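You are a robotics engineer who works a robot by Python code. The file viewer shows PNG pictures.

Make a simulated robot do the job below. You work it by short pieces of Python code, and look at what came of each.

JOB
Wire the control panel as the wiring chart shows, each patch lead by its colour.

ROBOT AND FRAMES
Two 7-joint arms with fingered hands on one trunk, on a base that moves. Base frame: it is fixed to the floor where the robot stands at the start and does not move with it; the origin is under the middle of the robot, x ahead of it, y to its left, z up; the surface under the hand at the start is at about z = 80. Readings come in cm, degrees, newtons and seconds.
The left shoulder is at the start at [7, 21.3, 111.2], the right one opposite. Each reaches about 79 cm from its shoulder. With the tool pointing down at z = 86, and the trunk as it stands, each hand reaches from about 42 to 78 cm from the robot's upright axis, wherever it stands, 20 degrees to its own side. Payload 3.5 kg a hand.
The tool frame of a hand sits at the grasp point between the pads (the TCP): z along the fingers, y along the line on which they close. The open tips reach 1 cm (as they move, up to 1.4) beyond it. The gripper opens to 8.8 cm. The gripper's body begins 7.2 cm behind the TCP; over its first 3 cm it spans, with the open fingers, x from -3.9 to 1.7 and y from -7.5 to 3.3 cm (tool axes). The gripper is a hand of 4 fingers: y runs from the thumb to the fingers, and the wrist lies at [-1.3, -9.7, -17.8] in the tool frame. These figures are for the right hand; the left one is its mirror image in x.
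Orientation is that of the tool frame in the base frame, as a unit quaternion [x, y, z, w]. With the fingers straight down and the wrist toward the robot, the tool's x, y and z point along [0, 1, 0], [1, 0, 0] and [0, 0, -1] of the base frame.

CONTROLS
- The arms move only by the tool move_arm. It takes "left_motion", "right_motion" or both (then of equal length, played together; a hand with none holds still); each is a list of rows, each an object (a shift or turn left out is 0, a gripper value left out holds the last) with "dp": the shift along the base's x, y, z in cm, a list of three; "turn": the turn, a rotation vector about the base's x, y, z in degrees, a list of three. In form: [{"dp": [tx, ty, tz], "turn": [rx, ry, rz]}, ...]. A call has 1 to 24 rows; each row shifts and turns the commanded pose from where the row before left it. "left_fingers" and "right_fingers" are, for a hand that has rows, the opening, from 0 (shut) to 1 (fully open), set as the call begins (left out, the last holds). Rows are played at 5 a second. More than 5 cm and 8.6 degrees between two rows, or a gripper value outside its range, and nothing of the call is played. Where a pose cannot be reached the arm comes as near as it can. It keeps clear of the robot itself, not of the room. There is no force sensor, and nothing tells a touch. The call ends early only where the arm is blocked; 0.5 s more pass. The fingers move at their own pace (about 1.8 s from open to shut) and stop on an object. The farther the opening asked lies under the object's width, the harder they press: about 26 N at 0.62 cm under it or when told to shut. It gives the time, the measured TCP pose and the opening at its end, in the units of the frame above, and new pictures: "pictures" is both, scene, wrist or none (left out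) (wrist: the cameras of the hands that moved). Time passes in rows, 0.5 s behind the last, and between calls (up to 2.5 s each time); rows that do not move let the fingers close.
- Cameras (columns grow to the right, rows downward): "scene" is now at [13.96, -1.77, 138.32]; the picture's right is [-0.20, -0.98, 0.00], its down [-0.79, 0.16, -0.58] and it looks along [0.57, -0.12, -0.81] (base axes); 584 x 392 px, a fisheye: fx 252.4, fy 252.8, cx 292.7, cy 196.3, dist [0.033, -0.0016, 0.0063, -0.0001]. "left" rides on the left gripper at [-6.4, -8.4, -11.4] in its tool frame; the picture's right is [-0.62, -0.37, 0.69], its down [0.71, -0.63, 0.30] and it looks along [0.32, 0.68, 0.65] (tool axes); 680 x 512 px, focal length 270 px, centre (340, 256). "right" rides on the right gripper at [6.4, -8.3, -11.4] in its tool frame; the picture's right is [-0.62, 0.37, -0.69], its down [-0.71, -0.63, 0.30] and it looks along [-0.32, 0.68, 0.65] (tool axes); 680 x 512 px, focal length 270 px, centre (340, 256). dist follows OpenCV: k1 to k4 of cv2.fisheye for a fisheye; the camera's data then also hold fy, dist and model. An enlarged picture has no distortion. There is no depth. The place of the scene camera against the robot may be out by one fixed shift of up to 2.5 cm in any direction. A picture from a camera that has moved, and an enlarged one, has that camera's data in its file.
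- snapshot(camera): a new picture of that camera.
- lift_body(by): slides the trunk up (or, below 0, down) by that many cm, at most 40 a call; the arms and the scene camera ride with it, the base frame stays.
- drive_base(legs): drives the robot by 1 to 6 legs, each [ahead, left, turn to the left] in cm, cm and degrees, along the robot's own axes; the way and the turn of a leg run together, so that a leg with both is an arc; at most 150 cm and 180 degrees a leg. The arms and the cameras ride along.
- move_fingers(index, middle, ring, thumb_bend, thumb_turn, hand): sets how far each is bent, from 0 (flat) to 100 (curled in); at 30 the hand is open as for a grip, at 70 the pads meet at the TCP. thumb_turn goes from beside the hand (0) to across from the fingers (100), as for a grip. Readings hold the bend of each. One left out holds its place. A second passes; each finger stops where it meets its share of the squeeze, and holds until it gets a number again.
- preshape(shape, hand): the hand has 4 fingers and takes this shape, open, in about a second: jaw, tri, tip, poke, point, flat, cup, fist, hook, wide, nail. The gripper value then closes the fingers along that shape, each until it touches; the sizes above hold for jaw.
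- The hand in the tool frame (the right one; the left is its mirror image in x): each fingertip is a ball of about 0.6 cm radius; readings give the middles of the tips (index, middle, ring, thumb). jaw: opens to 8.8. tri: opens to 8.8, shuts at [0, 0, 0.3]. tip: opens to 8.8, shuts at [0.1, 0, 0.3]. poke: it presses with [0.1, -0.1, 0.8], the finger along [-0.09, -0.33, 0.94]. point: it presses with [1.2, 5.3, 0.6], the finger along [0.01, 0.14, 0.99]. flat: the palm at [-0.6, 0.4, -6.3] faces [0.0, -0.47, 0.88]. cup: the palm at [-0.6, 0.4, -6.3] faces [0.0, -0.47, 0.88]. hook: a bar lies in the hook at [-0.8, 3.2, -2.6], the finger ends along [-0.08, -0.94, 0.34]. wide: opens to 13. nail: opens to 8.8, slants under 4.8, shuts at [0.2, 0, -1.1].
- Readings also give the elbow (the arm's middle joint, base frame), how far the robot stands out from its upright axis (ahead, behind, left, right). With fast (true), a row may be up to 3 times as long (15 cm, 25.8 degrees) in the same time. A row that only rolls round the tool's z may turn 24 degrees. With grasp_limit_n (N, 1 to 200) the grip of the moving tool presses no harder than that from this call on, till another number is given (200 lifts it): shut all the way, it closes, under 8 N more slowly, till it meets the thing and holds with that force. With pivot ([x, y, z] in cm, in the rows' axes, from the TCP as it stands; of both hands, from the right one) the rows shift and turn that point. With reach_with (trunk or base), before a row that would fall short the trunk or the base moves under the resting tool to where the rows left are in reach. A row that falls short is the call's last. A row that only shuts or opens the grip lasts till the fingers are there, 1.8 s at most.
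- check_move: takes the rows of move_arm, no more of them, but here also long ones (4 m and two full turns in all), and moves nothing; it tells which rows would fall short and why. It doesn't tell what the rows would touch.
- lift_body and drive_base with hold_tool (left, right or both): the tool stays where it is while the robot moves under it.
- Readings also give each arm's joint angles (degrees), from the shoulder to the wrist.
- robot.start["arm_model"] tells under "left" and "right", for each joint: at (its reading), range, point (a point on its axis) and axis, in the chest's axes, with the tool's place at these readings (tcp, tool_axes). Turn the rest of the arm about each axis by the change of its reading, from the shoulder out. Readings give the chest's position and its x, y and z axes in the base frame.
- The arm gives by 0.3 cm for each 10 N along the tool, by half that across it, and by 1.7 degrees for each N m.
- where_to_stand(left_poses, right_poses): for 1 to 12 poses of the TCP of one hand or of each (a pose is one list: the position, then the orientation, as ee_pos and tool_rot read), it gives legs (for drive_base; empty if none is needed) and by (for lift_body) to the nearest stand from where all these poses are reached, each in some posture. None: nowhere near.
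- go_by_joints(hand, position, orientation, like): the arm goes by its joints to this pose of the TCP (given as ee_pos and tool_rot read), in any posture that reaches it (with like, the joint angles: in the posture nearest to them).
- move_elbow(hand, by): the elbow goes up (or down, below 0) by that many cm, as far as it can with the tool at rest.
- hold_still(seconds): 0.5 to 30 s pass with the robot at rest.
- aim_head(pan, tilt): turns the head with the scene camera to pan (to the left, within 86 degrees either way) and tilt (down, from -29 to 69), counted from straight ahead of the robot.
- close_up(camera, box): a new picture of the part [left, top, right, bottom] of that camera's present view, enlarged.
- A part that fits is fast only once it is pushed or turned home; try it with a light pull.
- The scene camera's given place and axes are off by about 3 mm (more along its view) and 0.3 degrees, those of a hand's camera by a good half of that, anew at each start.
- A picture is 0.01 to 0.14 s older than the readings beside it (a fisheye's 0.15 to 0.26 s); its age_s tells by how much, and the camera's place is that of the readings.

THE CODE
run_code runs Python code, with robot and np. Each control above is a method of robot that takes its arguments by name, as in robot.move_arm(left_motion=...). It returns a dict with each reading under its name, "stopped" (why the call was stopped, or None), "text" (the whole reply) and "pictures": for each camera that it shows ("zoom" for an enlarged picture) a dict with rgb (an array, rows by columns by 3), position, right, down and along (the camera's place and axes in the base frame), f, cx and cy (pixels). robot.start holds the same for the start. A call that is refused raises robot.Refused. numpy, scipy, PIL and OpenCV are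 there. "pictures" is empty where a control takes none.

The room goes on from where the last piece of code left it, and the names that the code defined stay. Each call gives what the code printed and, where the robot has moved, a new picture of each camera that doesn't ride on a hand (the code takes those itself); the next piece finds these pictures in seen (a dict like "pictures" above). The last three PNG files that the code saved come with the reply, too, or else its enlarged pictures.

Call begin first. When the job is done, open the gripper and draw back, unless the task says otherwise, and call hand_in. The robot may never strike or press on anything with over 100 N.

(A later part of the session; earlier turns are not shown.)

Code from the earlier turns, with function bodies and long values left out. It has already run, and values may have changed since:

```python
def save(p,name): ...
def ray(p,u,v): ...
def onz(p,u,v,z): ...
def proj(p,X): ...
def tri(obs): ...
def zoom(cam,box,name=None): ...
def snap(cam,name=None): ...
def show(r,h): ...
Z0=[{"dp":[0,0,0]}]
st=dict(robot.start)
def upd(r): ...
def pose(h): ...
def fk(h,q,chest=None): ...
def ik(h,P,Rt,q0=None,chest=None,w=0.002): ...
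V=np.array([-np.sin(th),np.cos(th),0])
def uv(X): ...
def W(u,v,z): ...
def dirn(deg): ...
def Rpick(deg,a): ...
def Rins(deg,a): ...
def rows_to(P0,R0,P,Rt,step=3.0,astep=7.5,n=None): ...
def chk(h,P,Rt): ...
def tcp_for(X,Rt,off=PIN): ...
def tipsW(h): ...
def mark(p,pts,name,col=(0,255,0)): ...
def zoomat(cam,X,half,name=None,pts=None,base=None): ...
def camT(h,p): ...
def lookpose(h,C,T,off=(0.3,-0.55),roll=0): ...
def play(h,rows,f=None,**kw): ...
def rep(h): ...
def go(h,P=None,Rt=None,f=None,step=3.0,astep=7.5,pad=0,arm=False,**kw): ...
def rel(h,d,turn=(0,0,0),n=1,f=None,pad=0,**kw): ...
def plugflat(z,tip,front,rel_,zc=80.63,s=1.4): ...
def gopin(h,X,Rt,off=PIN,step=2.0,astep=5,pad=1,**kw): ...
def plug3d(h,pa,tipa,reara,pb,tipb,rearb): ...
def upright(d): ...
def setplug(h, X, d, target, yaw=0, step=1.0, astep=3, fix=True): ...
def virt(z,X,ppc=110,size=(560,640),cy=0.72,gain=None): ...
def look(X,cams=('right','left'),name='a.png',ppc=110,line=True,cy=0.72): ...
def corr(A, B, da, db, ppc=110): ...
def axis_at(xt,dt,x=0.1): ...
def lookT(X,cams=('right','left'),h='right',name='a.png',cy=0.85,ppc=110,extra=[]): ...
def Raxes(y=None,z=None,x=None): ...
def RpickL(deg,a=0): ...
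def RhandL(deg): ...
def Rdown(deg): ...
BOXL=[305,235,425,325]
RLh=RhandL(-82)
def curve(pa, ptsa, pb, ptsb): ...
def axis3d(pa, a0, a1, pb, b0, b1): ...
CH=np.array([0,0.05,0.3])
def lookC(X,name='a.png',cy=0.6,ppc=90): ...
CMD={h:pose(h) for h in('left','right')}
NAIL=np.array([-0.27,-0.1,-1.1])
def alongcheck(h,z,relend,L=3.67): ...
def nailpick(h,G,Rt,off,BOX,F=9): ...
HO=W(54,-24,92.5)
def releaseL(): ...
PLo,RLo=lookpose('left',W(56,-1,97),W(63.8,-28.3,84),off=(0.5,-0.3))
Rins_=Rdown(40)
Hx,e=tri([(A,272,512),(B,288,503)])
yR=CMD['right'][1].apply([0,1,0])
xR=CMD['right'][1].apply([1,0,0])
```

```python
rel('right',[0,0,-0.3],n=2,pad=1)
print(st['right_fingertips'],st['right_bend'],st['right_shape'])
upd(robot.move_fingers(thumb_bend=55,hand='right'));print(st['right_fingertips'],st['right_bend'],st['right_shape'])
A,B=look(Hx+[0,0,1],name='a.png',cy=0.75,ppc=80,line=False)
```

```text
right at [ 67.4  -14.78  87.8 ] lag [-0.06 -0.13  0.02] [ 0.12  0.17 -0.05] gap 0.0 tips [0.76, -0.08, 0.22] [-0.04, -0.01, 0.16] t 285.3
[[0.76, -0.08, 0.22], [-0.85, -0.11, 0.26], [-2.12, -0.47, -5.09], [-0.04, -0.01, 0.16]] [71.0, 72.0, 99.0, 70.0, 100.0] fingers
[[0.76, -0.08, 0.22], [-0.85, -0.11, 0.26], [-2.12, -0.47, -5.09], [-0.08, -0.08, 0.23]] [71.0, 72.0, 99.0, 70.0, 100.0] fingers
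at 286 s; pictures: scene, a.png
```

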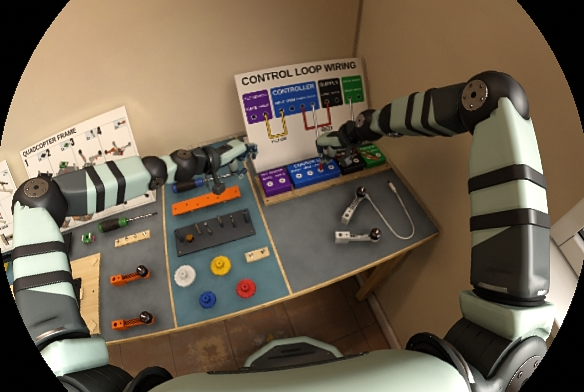

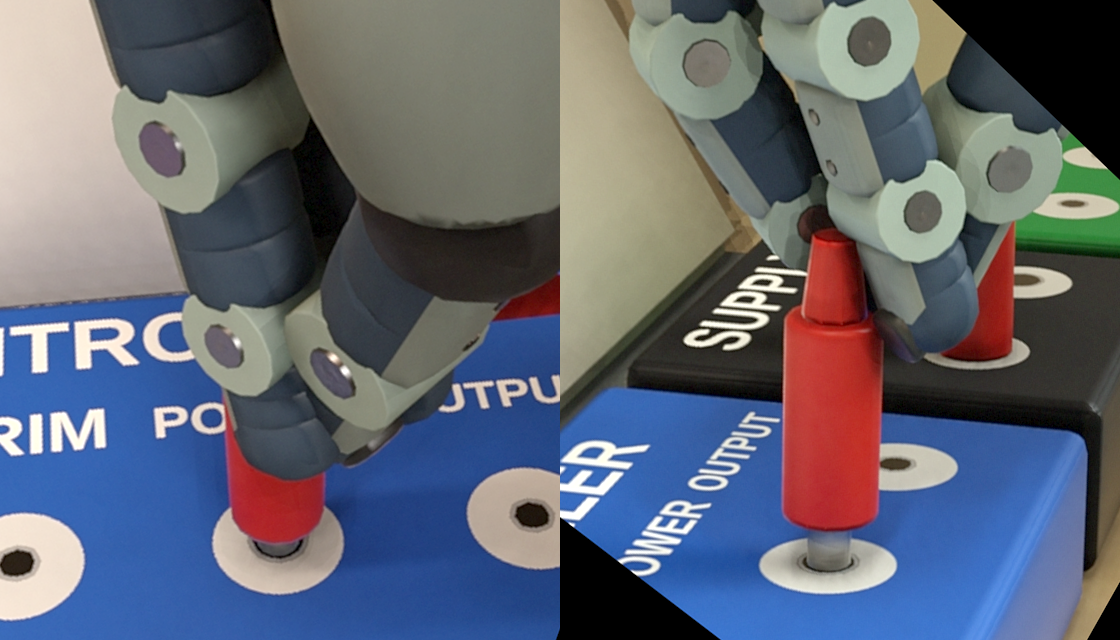

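```python
rel('right',[0,0,0],n=1,grasp_limit_n=15)
upd(robot.move_fingers(index=71,middle=72,thumb_bend=52,hand='right'));print(st['right_fingertips'],st['right_bend'],st['right_shape'])
A,B=look(Hx+[0,0,1],name='a.png',cy=0.75,ppc=80,line=False)
```

```text
right at [ 67.56 -14.7   87.77] lag [ 0.1  -0.05 -0.01] [-0.03  0.11 -0.06] gap 0.0 tips [0.58, -0.08, 0.11] [-0.22, -1.05, 0.2] t 286.8
[[0.38, 0.06, 0.26], [-0.94, 0.13, -0.05], [-2.12, -0.47, -5.09], [-0.29, -2.4, 0.17]] [71.0, 72.0, 99.0, 60.0, 100.0] fingers
at 288 s; pictures: scene, a.png
```

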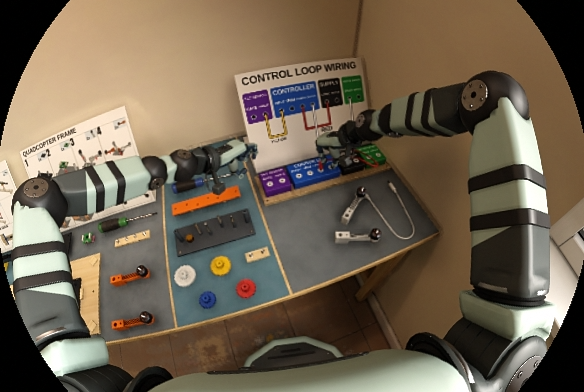

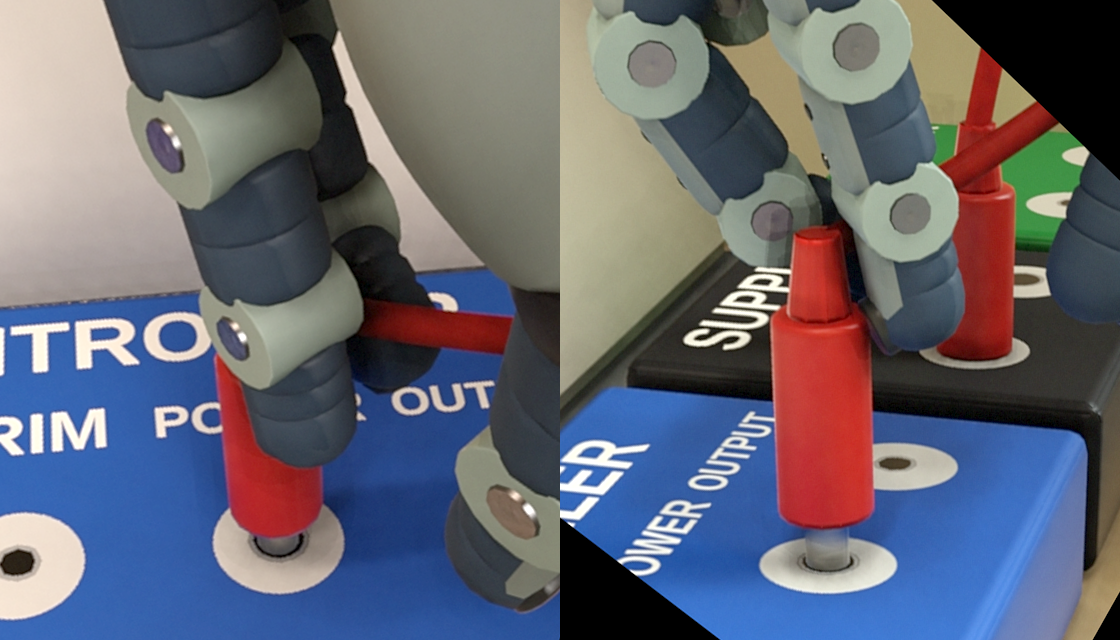

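```python
upd(robot.move_fingers(thumb_bend=69,hand='right'));upd(robot.hold_still(seconds=1));print(st['right_fingertips'],st['right_bend'])
rel('right',[0,0,3],n=5,pad=2)
A,B=look(Hx+[0,0,4],name='a.png',cy=0.6,ppc=60,line=False)
```

```text
[[0.52, 0.12, 0.34], [-0.94, 0.13, -0.05], [-2.12, -0.47, -5.09], [-0.28, -0.82, 0.19]] [70.0, 72.0, 99.0, 68.0, 100.0]
right at [ 67.56 -14.64  90.84] lag [0.1  0.01 0.06] [ 0.07  0.07 -0.21] gap 0.0 tips [0.52, 0.12, 0.34] [-0.28, -0.82, 0.19] t 291.2
at 291 s; pictures: scene, a.png
```

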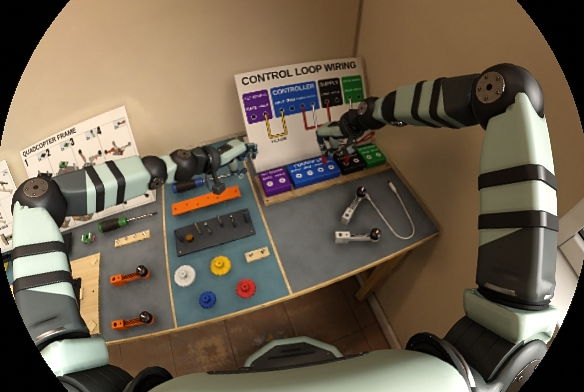

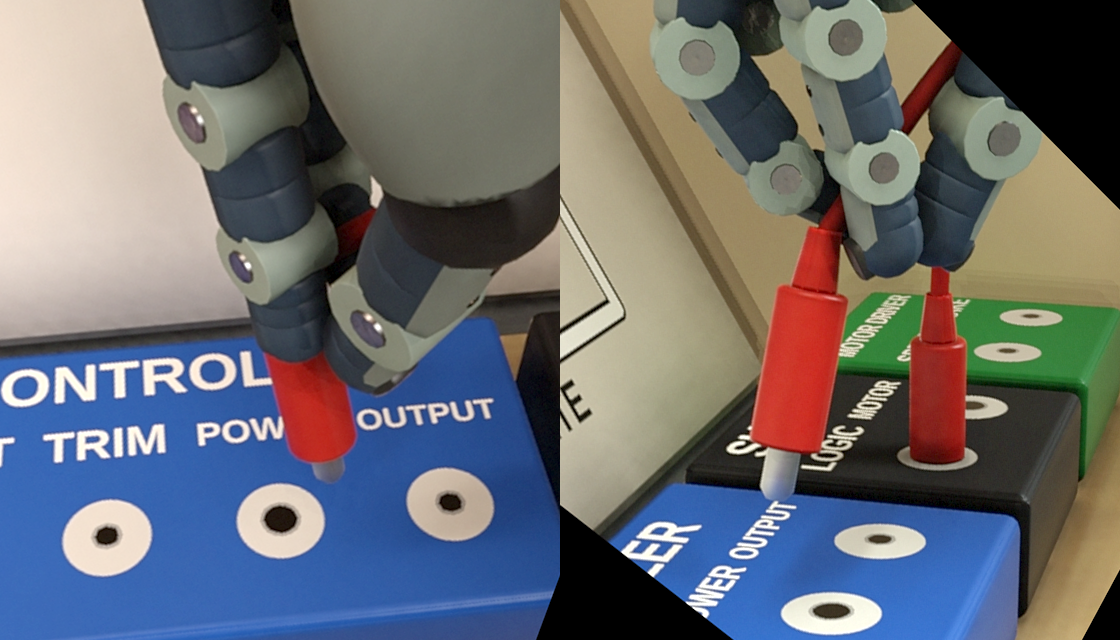

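```python
go('left',CMD['left'][0]+4*V+[0,0,2])
go('right',W(53.5,-22.5,91),step=1.0)
go('right',W(53.5,-22.5,85),step=1.0,pad=1)
go('right',W(51.5,-22.5,83.6),step=0.6)
go('right',W(49.8,-22.5,81.5),step=0.6,pad=2)
snap('left','a.png');snap('right','b.png');
```

```text
left at [66.49  9.48 91.81] lag [0.12 0.1  0.1 ] [-0.27  0.35  0.02] gap 2.91 tips [-0.21, 2.03, -1.03] [-0.21, -2.16, -1.13] t 294.9
right at [ 57.08 -10.54  91.18] lag [0.02 0.1  0.18] [ 0.02  0.22 -0.31] gap 0.0 tips [0.52, 0.12, 0.34] [-0.28, -0.82, 0.19] t 297.7
right at [ 56.95 -10.68  85.05] lag [-0.11 -0.04  0.05] [-0.14  0.16 -0.06] gap 0.0 tips [0.52, 0.12, 0.34] [-0.28, -0.82, 0.19] t 299.3
right at [ 55.09 -11.16  83.65] lag [-0.01 -0.1   0.05] [-0.19  0.06 -0.06] gap 0.0 tips [0.52, 0.12, 0.34] [-0.28, -0.82, 0.19] t 300.7
right at [ 53.5  -11.49  81.59] lag [ 0.06 -0.07  0.09] [ 0.01  0.22 -0.05] gap 0.0 tips [0.52, 0.12, 0.34] [-0.28, -0.82, 0.19] t 302.1
at 302 s; pictures: scene, a.png, b.png
```

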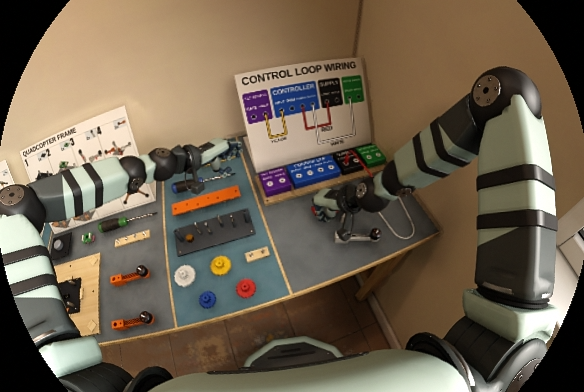

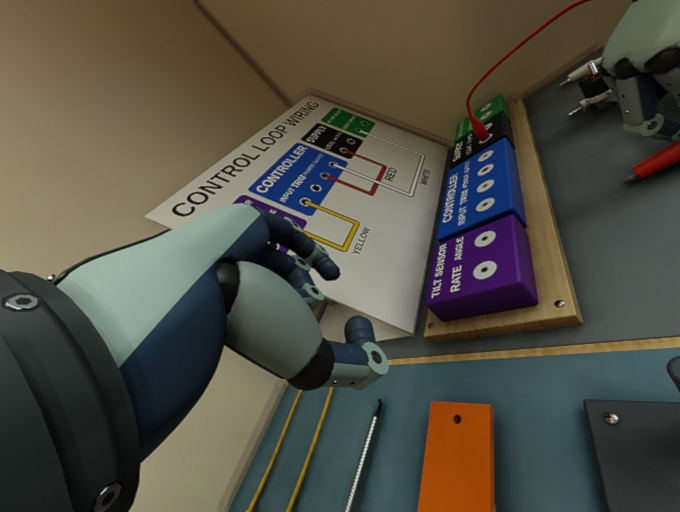

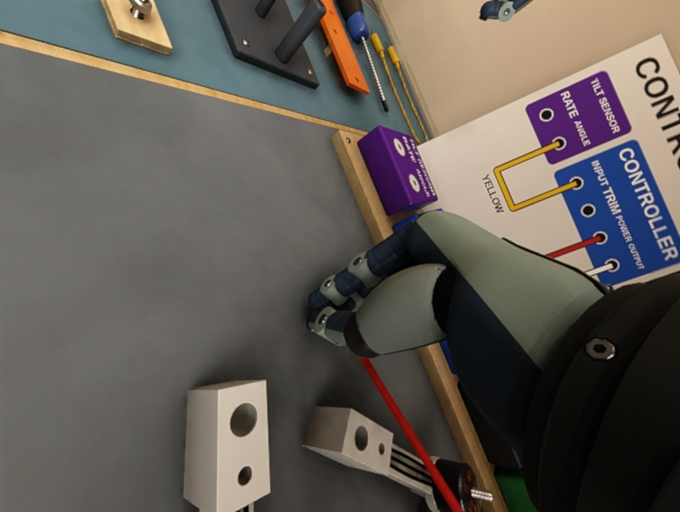

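```python
rel('right',[0,0,0.4],n=1)
upd(robot.move_fingers(middle=52,thumb_bend=58,hand='right'));upd(robot.hold_still(seconds=0.5));print(st['right_fingertips'],st['right_bend'])
snap('right','a.png')
rel('right',np.array([0,0,3])+0.8*xR,n=4)
rel('right',[0,0,5],n=3,pad=2)
snap('left','b.png');snap('right','c.png');
```

```text
right at [ 53.53 -11.44  81.88] lag [ 0.09 -0.02 -0.02] [ 0.02  0.22 -0.21] gap 0.0 tips [0.52, 0.12, 0.34] [-0.28, -0.82, 0.19] t 302.8
[[0.41, 0.14, 0.28], [-0.91, 2.69, 0.26], [-2.12, -0.47, -5.09], [-0.31, -2.02, 0.16]] [70.0, 51.0, 99.0, 59.0, 100.0]
right at [ 52.88 -10.71  84.98] lag [-0.05  0.1   0.1 ] [-0.03  0.11 -0.06] gap 0.9 tips [0.49, 0.21, 0.28] [-0.31, -2.02, 0.16] t 305.8
right at [ 52.99 -10.88  89.94] lag [ 0.06 -0.07  0.06] [ 0.12  0.17 -0.16] gap 0.98 tips [0.55, 0.39, 0.35] [-0.31, -2.02, 0.16] t 306.9
at 307 s; pictures: scene, a.png, b.png, c.png
```

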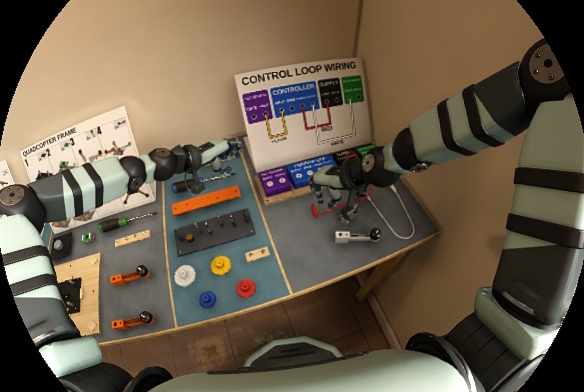

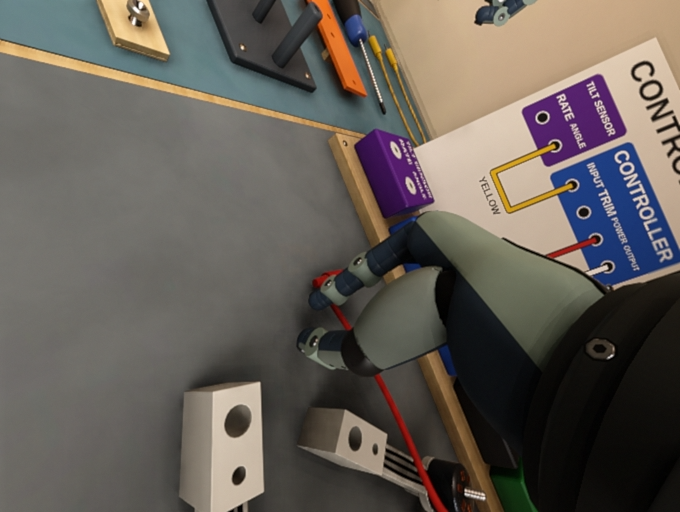

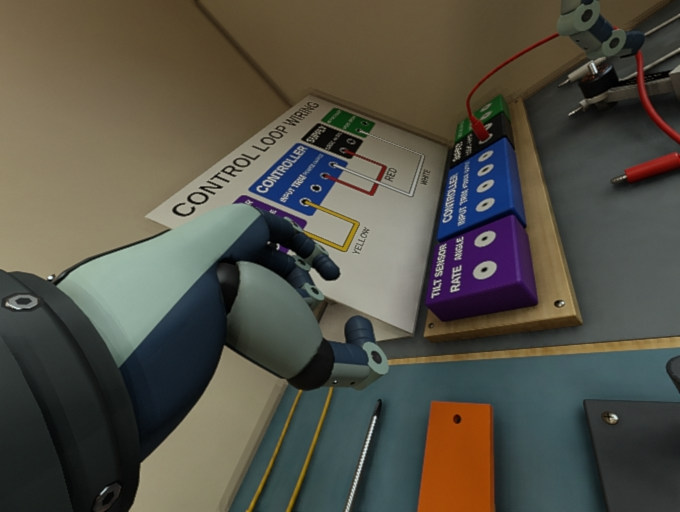

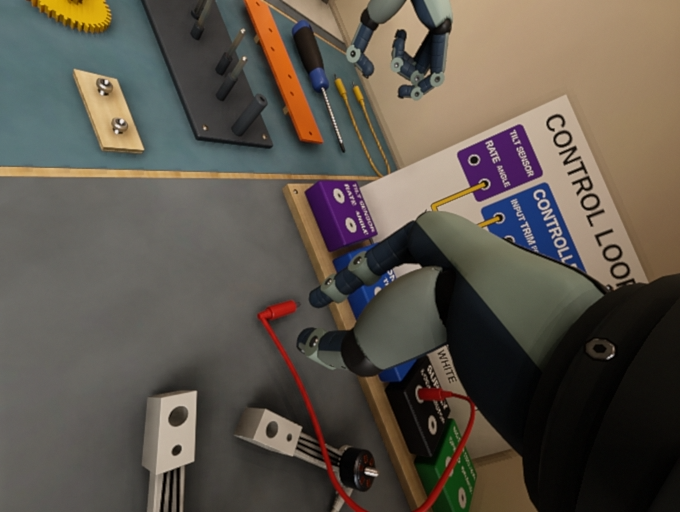

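```python
rel('right',[0,0,6],n=3)
gopin('right',W(52,-36,104),Rdown(45),step=3)
upd(robot.preshape(shape='tri',hand='right'))
for f in (0.04,0.025,0.018,0.012):
    play('right',Z0*4,f=0.15,grasp_limit_n=15)
    play('right',Z0*10,f=f);print(f,st['right_finger_gap'],st['right_fingertips'],st['right_bend'])
play('right',Z0*3,f=0.3)
G=W(52.5,-22,80.63)
gopin('left',W(52,-12,92),RpickL(12),off=NAIL,step=3,astep=7,f=0.27)
z1=zoomat('left',G,42,'a.png');z2=zoomat('right',G,42,'b.png')
```

```text
right at [ 52.9  -10.84  96.  ] lag [-0.03 -0.03  0.12] [-0.08  0.01 -0.21] gap 1.58 tips [0.47, 0.86, 0.45] [-0.31, -2.02, 0.16] t 308.0
right at [ 58.55 -24.13 104.33] lag [0.02 0.09 0.  ] [ 0.17 -0.19  0.23] gap 1.95 tips [0.54, 1.15, 0.6] [-0.31, -2.02, 0.16] t 309.9
   q [158.  27.  -1.  99. -10. -36. -54.] elbow uv [ 17.71 -37.83 134.27]
0.04 0.43 [[0.69, 0.76, 0.37], [-0.66, 0.75, 0.34], [-2.15, -0.6, -4.7], [-0.02, -0.92, 0.23]] [67.0, 69.0, 95.0, 67.0, 100.0]
0.025 0.2 [[0.8, 0.71, 0.31], [-0.69, 0.7, 0.32], [-2.09, -0.56, -4.48], [0.04, -0.84, 0.14]] [69.0, 69.0, 95.0, 69.0, 100.0]
0.018 0.01 [[0.9, 0.21, 0.29], [-0.57, 0.19, 0.32], [-2.12, -0.34, -5.38], [0.25, -0.04, 0.11]] [70.0, 72.0, 100.0, 70.0, 100.0]
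0.012 0.0 [[0.66, 0.27, 0.4], [-0.65, -0.19, 0.11], [-2.11, -0.44, -5.5], [0.14, -0.05, 0.12]] [69.0, 73.0, 100.0, 72.0, 100.0]
left at [53.7  -0.73 90.92] lag [0.05 0.01 0.02] [-0.02  0.23 -0.07] gap 2.27 tips [-0.14, 1.75, -1.01] [-0.26, -1.8, -1.08] t 332.3
   q [123.  16.  46. 100.  12. -19. -72.] elbow uv [ 43.02  19.97 125.29]
at 332 s; pictures: scene, a.png, b.png
```

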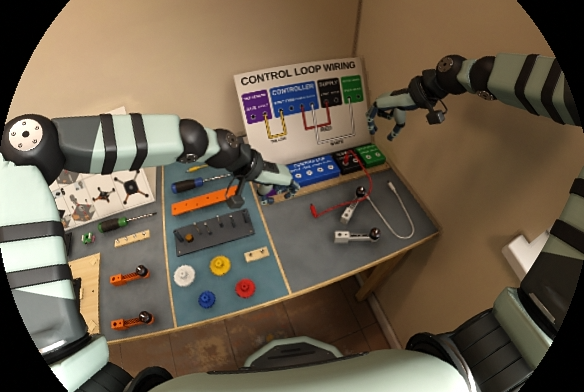

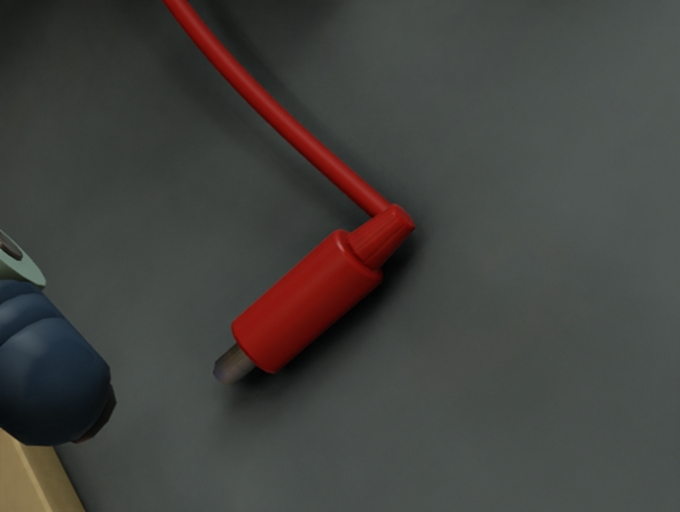

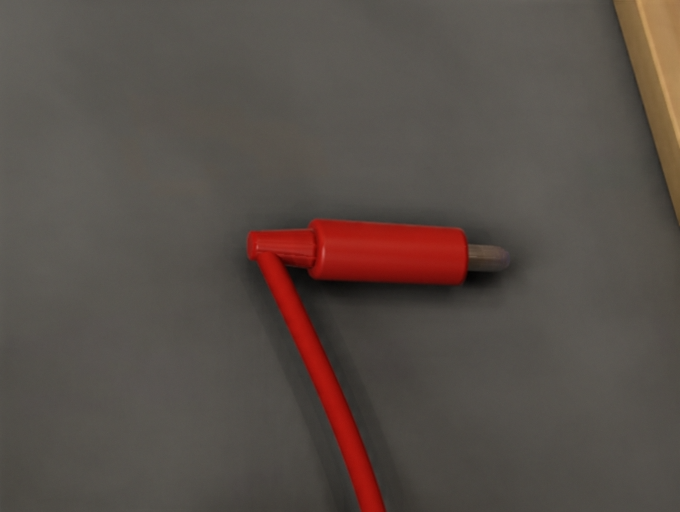

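```python
def plan_pick(z1,p1,z2,p2,s=0.6):
    tp,fr,rl=[tri([(z1,*a),(z2,*b)]) for a,b in zip(p1,p2)];print(tp,fr,rl)
    d=tp[0]-rl[0];d[2]=0;d/=np.linalg.norm(d);dg=np.degrees(np.arctan2(d[1],d[0]))
    G=np.r_[fr[0][:2],80.63]-s*d;print('G',G,uv(G),dg);return G,dg
def hoverL(G,Rt):
    gopin('left',G+[0,0,7],Rt,off=NAIL,step=2.5,pad=0,f=0.27)
    gopin('left',G+[0,0,1.4],Rt,off=NAIL,step=1.2)
    T=tipsW('left');return zoomat('left',G,50,'a.png',[G,T[0],T[3]])
G,dg=plan_pick(z1,[(217,378),(254,350),(404,216)],z2,[(511,260),(463,256),(250,246)])
RLp=RpickL(dg);z1=hoverL(G,RLp)
```

```text
(array([59.05, -9.89, 80.67]), [0.07, 0.07]) (array([58.15, -9.92, 80.63]), [0.07, 0.07]) (array([ 54.48, -10.27,  80.65]), [0.05, 0.05])
G [57.55 -9.97 80.63] [ 54.12 -21.95  80.63] 4.809586434627074
left at [ 57.79 -10.1   86.48] lag [-0.04 -0.05 -0.05] [0.1  0.23 0.01] gap 2.27 tips [-0.14, 1.75, -1.01] [-0.26, -1.8, -1.08] t 334.4
   q [109.  -2.  47.  72.  10. -29. -76.] elbow uv [ 44.3    9.77 119.13]
left at [57.77 -9.99 80.89] lag [-0.06  0.06 -0.04] [0.1  0.23 0.01] gap 2.27 tips [-0.14, 1.75, -1.01] [-0.26, -1.8, -1.08] t 336.0
   q [102.  -4.  44.  68.   7. -26. -78.] elbow uv [ 44.85   9.05 115.43]
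at 336 s; pictures: scene, a.png
```

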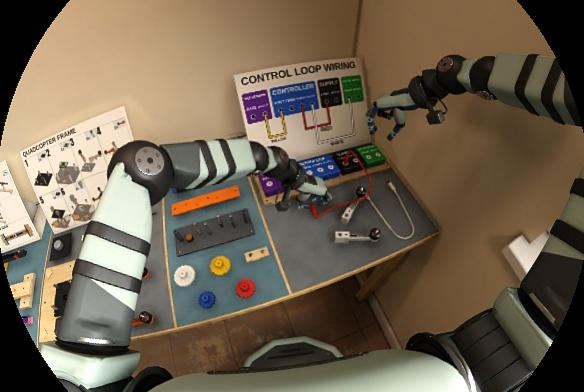

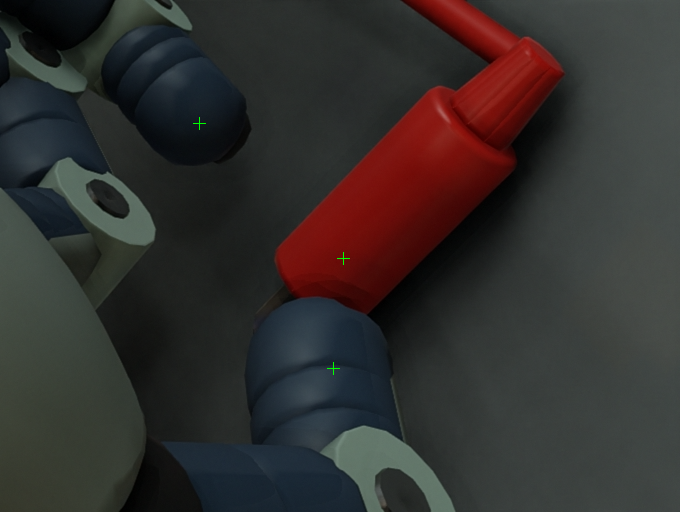

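```python
def finishpick(z1,relend,G,RLp,s=0.6):
    q=alongcheck('left',z1,relend);G2=G+RLp.apply([q[0]+3.67-s-NAIL[0],q[1]-NAIL[1],0]);print(G2-G)
    nailpick('left',G2,RLp,NAIL,BOXL)
finishpick(z1,(545,56),G,RLp)
if 0.4<st['left_finger_gap']<1.3:
    gopin('right',W(55,-36,106),Rdown(50),step=3)
    rel('left',[0,0,6],n=4)
    gopin('left',HO,RLh,off=NAIL,step=2,astep=5,pad=5)
    A,B=look(HO+[0,0,0.3],name='b.png',cy=0.7,line=False)
```

```text
relief end in tool [-3.4  -0.06  0.27] face x 0.27433446232027325
[-0.05 -0.05  0.  ]
left at [ 57.89 -10.08  79.95] lag [0.11 0.01 0.12] [0.1  0.23 0.12] gap 2.27 tips [-0.14, 1.75, -1.01] [-0.26, -1.8, -1.08] t 337.5
left at [ 57.82 -10.26  79.6 ] lag [ 0.04 -0.17  0.17] [-0.01  0.23  0.01] gap 2.24 tips [-0.14, 1.67, -1.1] [-0.26, -1.8, -1.08] t 338.1
left at [ 57.65 -10.16  79.48] lag [-0.13 -0.07  0.3 ] [-0.01  0.23  0.01] gap 2.41 tips [-0.14, 1.67, -1.1] [-0.18, -1.82, -1.15] t 338.7
[80.58 80.63]
left at [ 57.64 -10.18  79.44] lag [-0.14 -0.09  0.26] [-0.    0.11  0.01] gap 0.93 tips [-0.31, 0.78, -1.1] [-0.21, -1.18, -1.24] t 340.5
left at [ 57.79 -10.    81.68] lag [0.01 0.09 0.1 ] [-0.01  0.23  0.23] gap 0.72 tips [-0.26, 0.86, -0.98] [-0.21, -1.18, -1.24] t 341.6
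left at [57.79 -9.97 81.7 ] lag [0.01 0.12 0.12] [-0.01  0.23  0.23] gap 0.62 tips [-0.26, 0.86, -0.98] [-0.22, -1.18, -1.05] t 342.3
right at [ 61.35 -23.66 106.26] lag [-0.11 -0.09 -0.07] [-0.11  0.04  0.01] gap 2.62 tips [0.74, 1.91, 0.33] [-0.02, -1.96, 0.28] t 344.1
   q [152.  26.   3.  88. -12. -45. -54.] elbow uv [ 20.13 -37.63 133.66]
left at [ 57.77 -10.12  87.62] lag [-0.01 -0.03  0.04] [-0.01  0.23  0.23] gap 0.63 tips [-0.26, 0.86, -0.98] [-0.19, -1.23, -1.16] t 345.4
left at [ 58.16 -12.97  92.27] lag [0.05 0.1  0.04] [-0.11 -0.12  0.15] gap 0.62 tips [-0.51, 0.75, -1.13] [-0.25, -1.12, -1.12] t 351.9
   q [ 59.  20.  82.  96. -32.  24. -34.] elbow uv [42.72 21.35 96.13]
at 352 s; pictures: scene, a.png, b.png
```

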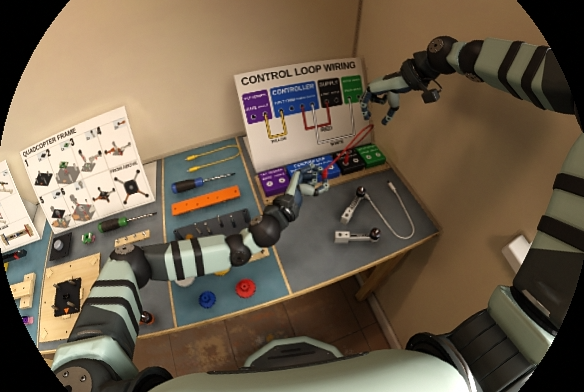

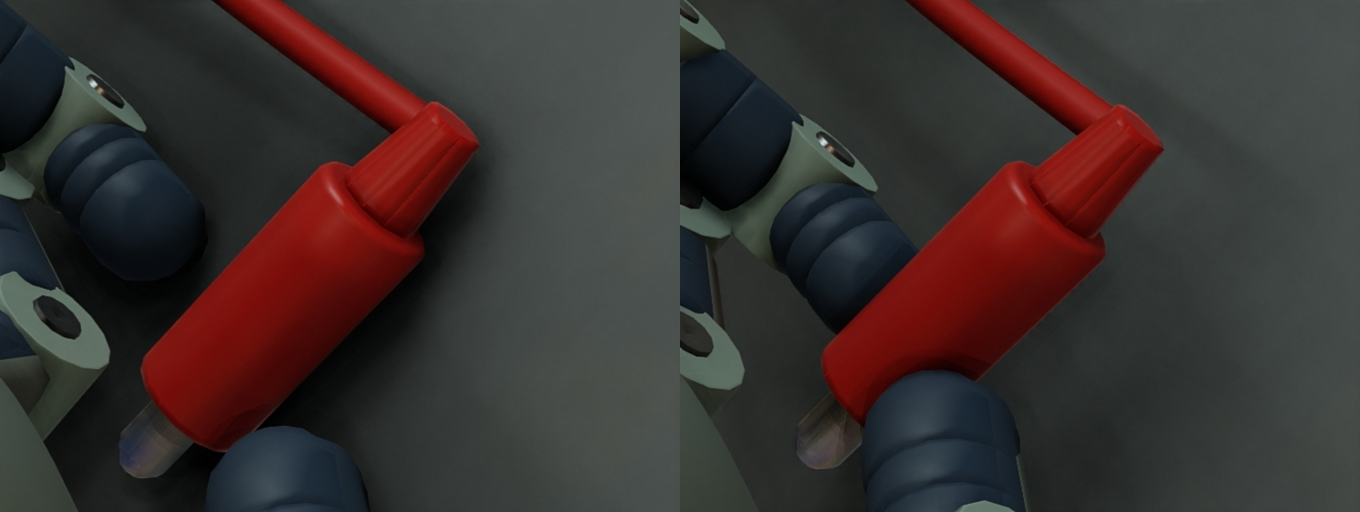

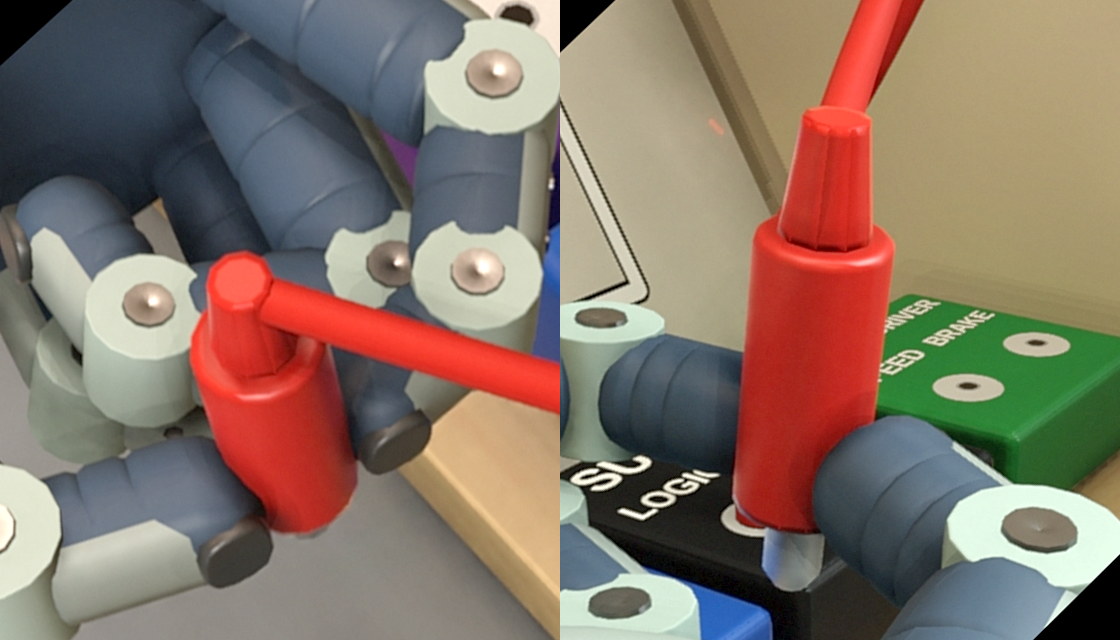

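```python
Xr,d=axis3d(A,(300,490),(241,278),B,(232,578),(278,120))
RH=upright(d).inv()*Rdown(42)
Gc=Xr+d*(3.67-1.95)
gopin('right',Gc+RH.apply([0,0,-6]),RH,off=CH,f=0.3,step=2)
gopin('right',Gc+RH.apply([0,0,-0.6]),RH,off=CH,step=0.9)
A,B=lookC(Gc)
```

```text
rear [ 57.61 -11.89  95.78] [ 53.78 -23.84  95.78] [0.13, 0.13] dir [ 0.14 -0.   -0.99] tilt 8.3 cond 0.83
right at [ 56.86 -11.62 100.4 ] lag [-0.06  0.28  0.1 ] [-0.08  0.24  0.21] gap 2.62 tips [0.74, 1.91, 0.33] [-0.02, -1.96, 0.28] t 353.9
   q [156.  17.  11. 118.  -5.  -5. -45.] elbow uv [ 20.23 -33.07 136.29]
right at [ 57.6  -11.91  95.03] lag [-0.09  0.01  0.07] [-0.08  0.24  0.21] gap 2.62 tips [0.74, 1.91, 0.33] [-0.02, -1.96, 0.28] t 355.7
   q [147.  17.  11. 117.  -8.   2. -48.] elbow uv [ 23.64 -33.83 133.56]
at 356 s; pictures: scene, a.png
```

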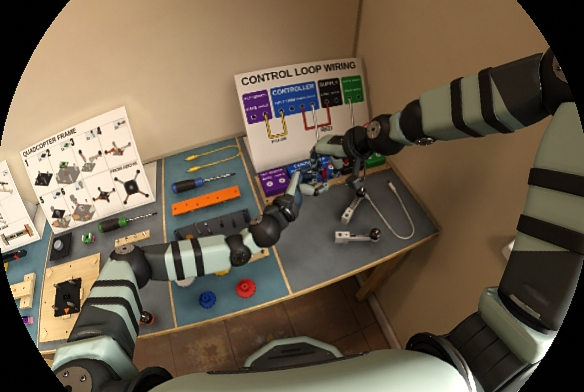

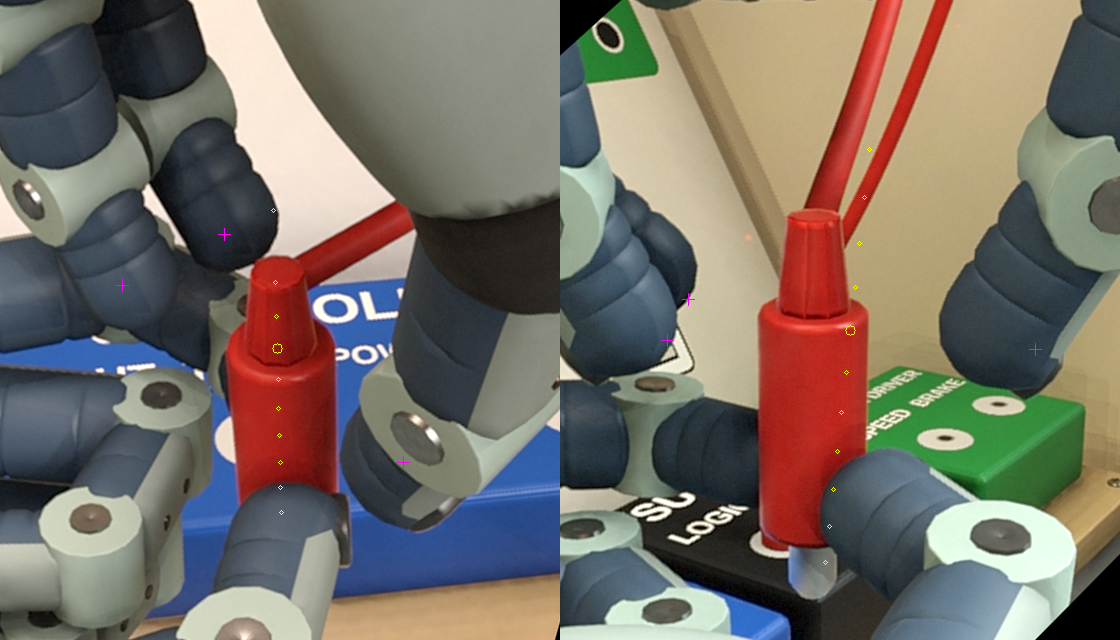

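```python
c=corr(A,B,4,6,ppc=90)
P0,R0=CMD['right'];gopin('right',P0+R0.apply(CH)+c,Rdown(42),off=CH,astep=3,pad=0)
rel('right',[0,0,-0.42],n=2)
rel('right',[0,0,0],n=8,f=0.025,grasp_limit_n=7)
A,B=lookC(Gc);print(st['right_fingertips'],st['right_bend'])
```

```text
corr [-0.05 -0.05]
right at [ 57.59 -11.95  95.07] lag [-0.1   0.02  0.1 ] [ 0.05  0.1  -0.05] gap 2.62 tips [0.74, 1.91, 0.33] [-0.02, -1.96, 0.28] t 356.7
   q [146.  16.  11. 111.  -6. -10. -43.] elbow uv [ 24.8  -33.54 133.34]
right at [ 57.64 -11.91  94.64] lag [-0.05  0.06  0.09] [ 0.2   0.16 -0.05] gap 2.62 tips [0.74, 1.91, 0.33] [-0.02, -1.96, 0.28] t 357.3
right at [ 57.65 -11.9   94.66] lag [-0.04  0.07  0.11] [ 0.05  0.1  -0.05] gap 0.65 tips [0.74, 0.69, 0.22] [0.04, -1.02, 0.19] t 360.1
[[0.74, 0.69, 0.22], [-0.69, 0.7, 0.35], [-2.18, -0.43, -5.49], [0.04, -1.02, 0.19]] [70.0, 69.0, 100.0, 66.0, 100.0]
at 360 s; pictures: scene, a.png
```

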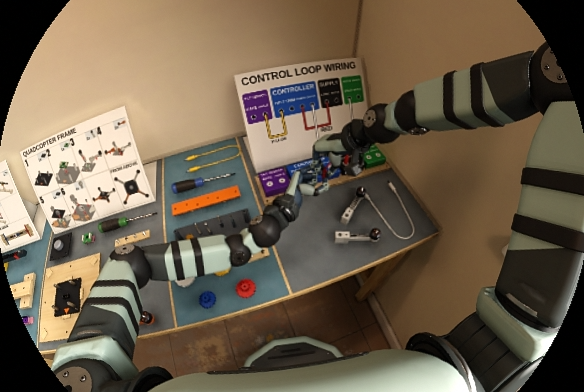

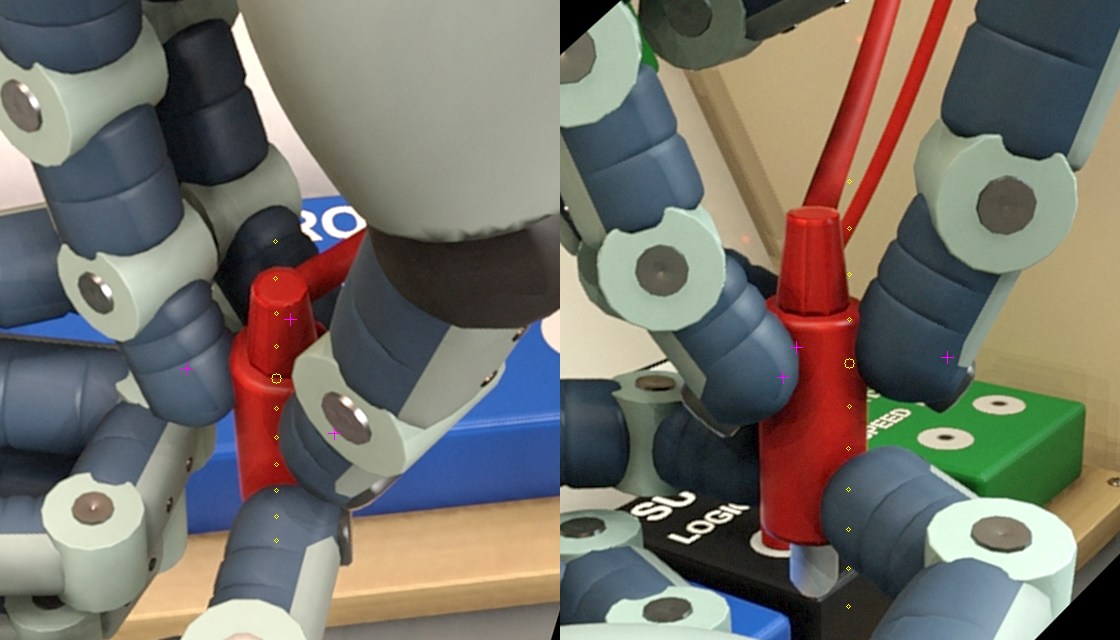

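```python
releaseL()
rel('left',[0,6,2],n=3)
go('left',PLo,RLo,arm=True)
TIPC=np.array([0,-0.1,0.3+2.1+0.88])
gopin('right',Hx+[0,0,6],Rins_,off=TIPC,step=1.5,astep=3)
gopin('right',Hx+[0,0,0.9],Rins_,off=TIPC,step=1.0,astep=3,pad=3)
A,B=look(Hx,name='a.png',cy=0.8,ppc=100);print(st['right_fingertips'],st['right_bend'])
```

```text
left at [ 58.18 -13.06  92.23] lag [0.07 0.01 0.  ] [-0.11 -0.12  0.15] gap 2.94 tips [-0.15, 2.05, -1.0] [-0.18, -2.07, -1.21] t 362.3
left at [ 57.88 -11.37  91.54] lag [-0.03  0.22  0.11] [-0.11 -0.12  0.15] gap 2.94 tips [-0.15, 2.05, -1.0] [-0.18, -2.07, -1.21] t 363.1
left at [57.27 -6.48 91.45] lag [0.06 0.15 0.02] [-0.11 -0.12  0.15] gap 2.93 tips [-0.23, 1.92, -1.01] [-0.18, -2.07, -1.21] t 364.5
left at [57.13 -0.72 93.47] lag [-0.08 -0.09  0.04] [-0.11 -0.12  0.15] gap 2.93 tips [-0.23, 1.92, -1.01] [-0.18, -2.07, -1.21] t 365.6
left at [67.19  5.59 89.58] lag [-0.03  0.12 -0.13] [ 0.03 -0.1  -0.22] gap 2.93 tips [-0.23, 1.92, -1.01] [-0.18, -2.07, -1.21] t 368.4
   q [ 97.  37.  63.  89.   3.  -2. -76.] elbow uv [ 45.19  29.49 112.8 ]
right at [ 68.34 -14.05  93.64] lag [ 0.04 -0.07  0.22] [-0.01  0.26 -0.05] gap 0.54 tips [0.83, 0.67, 0.32] [0.11, -1.04, 0.24] t 371.2
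   q [129.  14.  13.  81.  -8. -23. -42.] elbow uv [ 30.55 -33.95 127.39]
right at [ 68.39 -14.1   88.45] lag [ 0.09 -0.12  0.13] [ 0.05  0.1  -0.05] gap 0.54 tips [0.83, 0.67, 0.32] [0.11, -1.04, 0.24] t 373.1
   q [123.  14.  12.  80. -10. -18. -44.] elbow uv [ 32.09 -34.05 124.41]
[[0.83, 0.67, 0.32], [-0.8, 0.7, 0.25], [-2.08, -0.23, -5.59], [0.11, -1.04, 0.24]] [68.0, 70.0, 100.0, 66.0, 100.0]
at 373 s; pictures: scene, a.png
```

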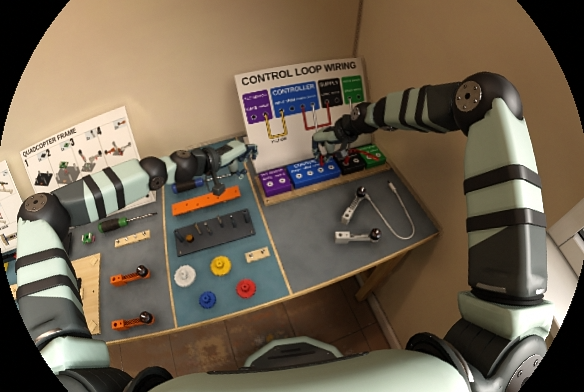

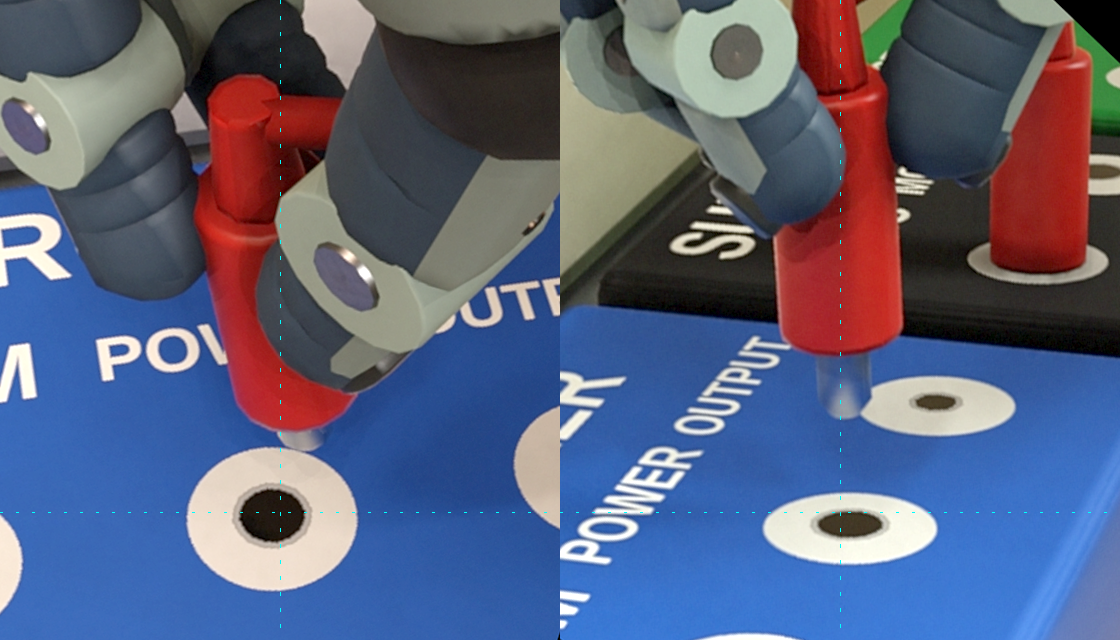

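```python
X,d,xt,dt=plug3d('right',A,(304,445),(243,100),B,(286,417),(267,80))
Hx,e=tri([(A,272,515),(B,290,523)]);print('hole',Hx,e)
setplug('right',X,d,Hx+[0,0,0.15],fix=False)
A,B=look(Hx,name='a.png',cy=0.8,ppc=110)
```

```text
tip [ 68.32 -14.28  85.1 ] uv [ 63.74 -28.45  85.1 ] [0.04, 0.04] dir [ 0.   -0.11 -0.99] tilt 6.5 cond 0.94 | tool tip [-0.1  -0.16  3.35] dir [-0.09 -0.07  0.99] a 95.2
hole [ 68.13 -13.98  84.11] [0.06, 0.06]
right at [ 68.07 -13.77  87.4 ] lag [-0.04 -0.09 -0.09] [-0.01  0.26 -0.05] gap 0.54 tips [0.83, 0.67, 0.32] [0.11, -1.04, 0.24] t 373.7
   q [122.  13.  12.  80. -10. -16. -44.] elbow uv [ 32.3  -33.86 123.99]
at 374 s; pictures: scene, a.png
```

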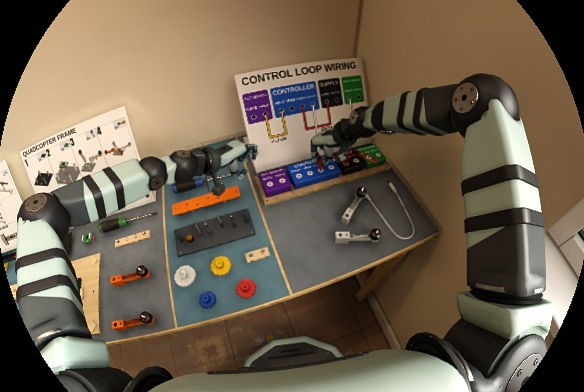

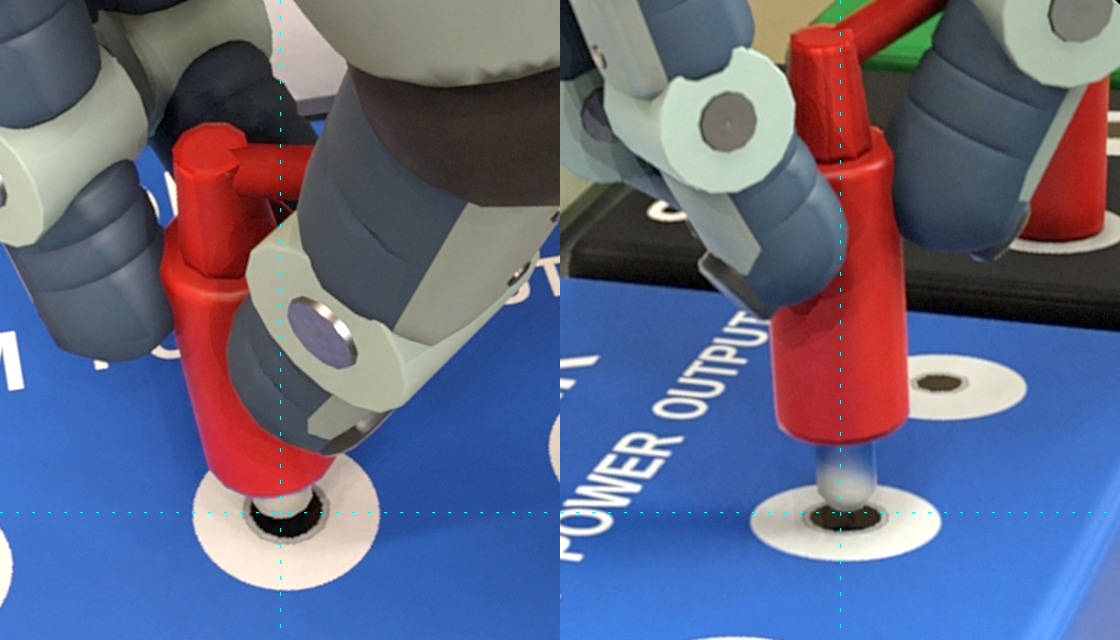

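```python
c=corr(A,B,42,16)
rel('right',[0,0,-0.36],n=2)
rel('right',c+[0,0,-0.1],n=3)
rel('right',np.array([0,0,-0.5])-0.09*yR,n=3,pad=1)
A,B=look(Hx,name='a.png',cy=0.8,ppc=110);print(st['right_fingertips'])
```

```text
corr [ 0.04 -0.38]
right at [ 68.25 -13.72  87.31] lag [ 0.14 -0.04  0.18] [ 0.05  0.1  -0.05] gap 0.54 tips [0.83, 0.67, 0.32] [0.11, -1.04, 0.24] t 374.7
right at [ 68.16 -13.95  87.34] lag [0.01 0.11 0.31] [ 0.05  0.1  -0.05] gap 0.54 tips [0.83, 0.67, 0.32] [0.11, -1.04, 0.24] t 375.6
right at [ 68.26 -14.04  86.9 ] lag [0.18 0.08 0.38] [0.15 0.06 0.1 ] gap 0.57 tips [0.83, 0.67, 0.32] [0.13, -0.9, 0.19] t 376.5
[[0.83, 0.67, 0.32], [-0.8, 0.7, 0.25], [-2.08, -0.23, -5.59], [0.13, -0.9, 0.19]]
at 377 s; pictures: scene, a.png
```

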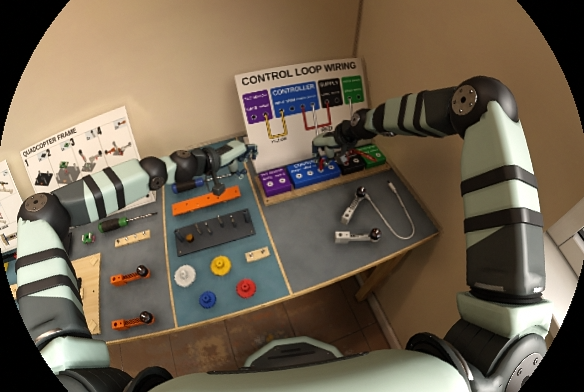

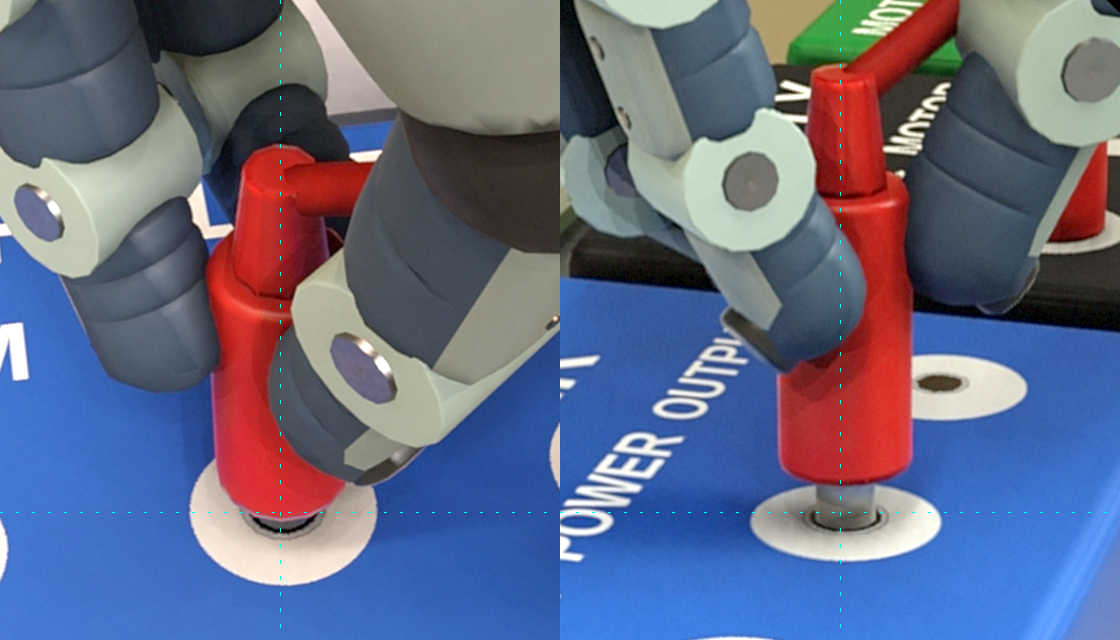

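```python
rel('right',np.array([0,0,0.33])+0.1*yR,n=2)
rel('right',[0,0,0],n=3,f=0.105)
rel('right',[0,0,1.2],n=4)
rel('right',[0,0,0],n=6,f=0.022,grasp_limit_n=20)
A,B=look(Hx,name='a.png',cy=0.85,ppc=100);print(st['right_fingertips'])
```

```text
right at [ 68.3  -14.08  86.95] lag [ 0.14 -0.02  0.09] [0.1  0.21 0.1 ] gap 0.57 tips [0.83, 0.67, 0.32] [0.13, -0.9, 0.19] t 377.1
right at [ 68.2  -14.15  86.88] lag [ 0.04 -0.09  0.02] [0.1  0.21 0.1 ] gap 0.88 tips [0.67, 1.15, 0.25] [0.01, -1.15, 0.25] t 378.0
right at [ 68.21 -14.05  88.14] lag [0.05 0.01 0.08] [0.2  0.16 0.1 ] gap 0.88 tips [0.7, 0.99, 0.3] [0.01, -1.15, 0.25] t 379.3
right at [ 68.22 -14.05  88.16] lag [0.06 0.01 0.1 ] [0.2  0.16 0.1 ] gap 0.06 tips [0.77, 0.54, 0.29] [0.02, -0.43, 0.2] t 381.4
[[0.77, 0.54, 0.29], [-0.68, 0.65, 0.28], [-2.05, -0.5, -5.21], [0.02, -0.43, 0.2]]
at 381 s; pictures: scene, a.png
```

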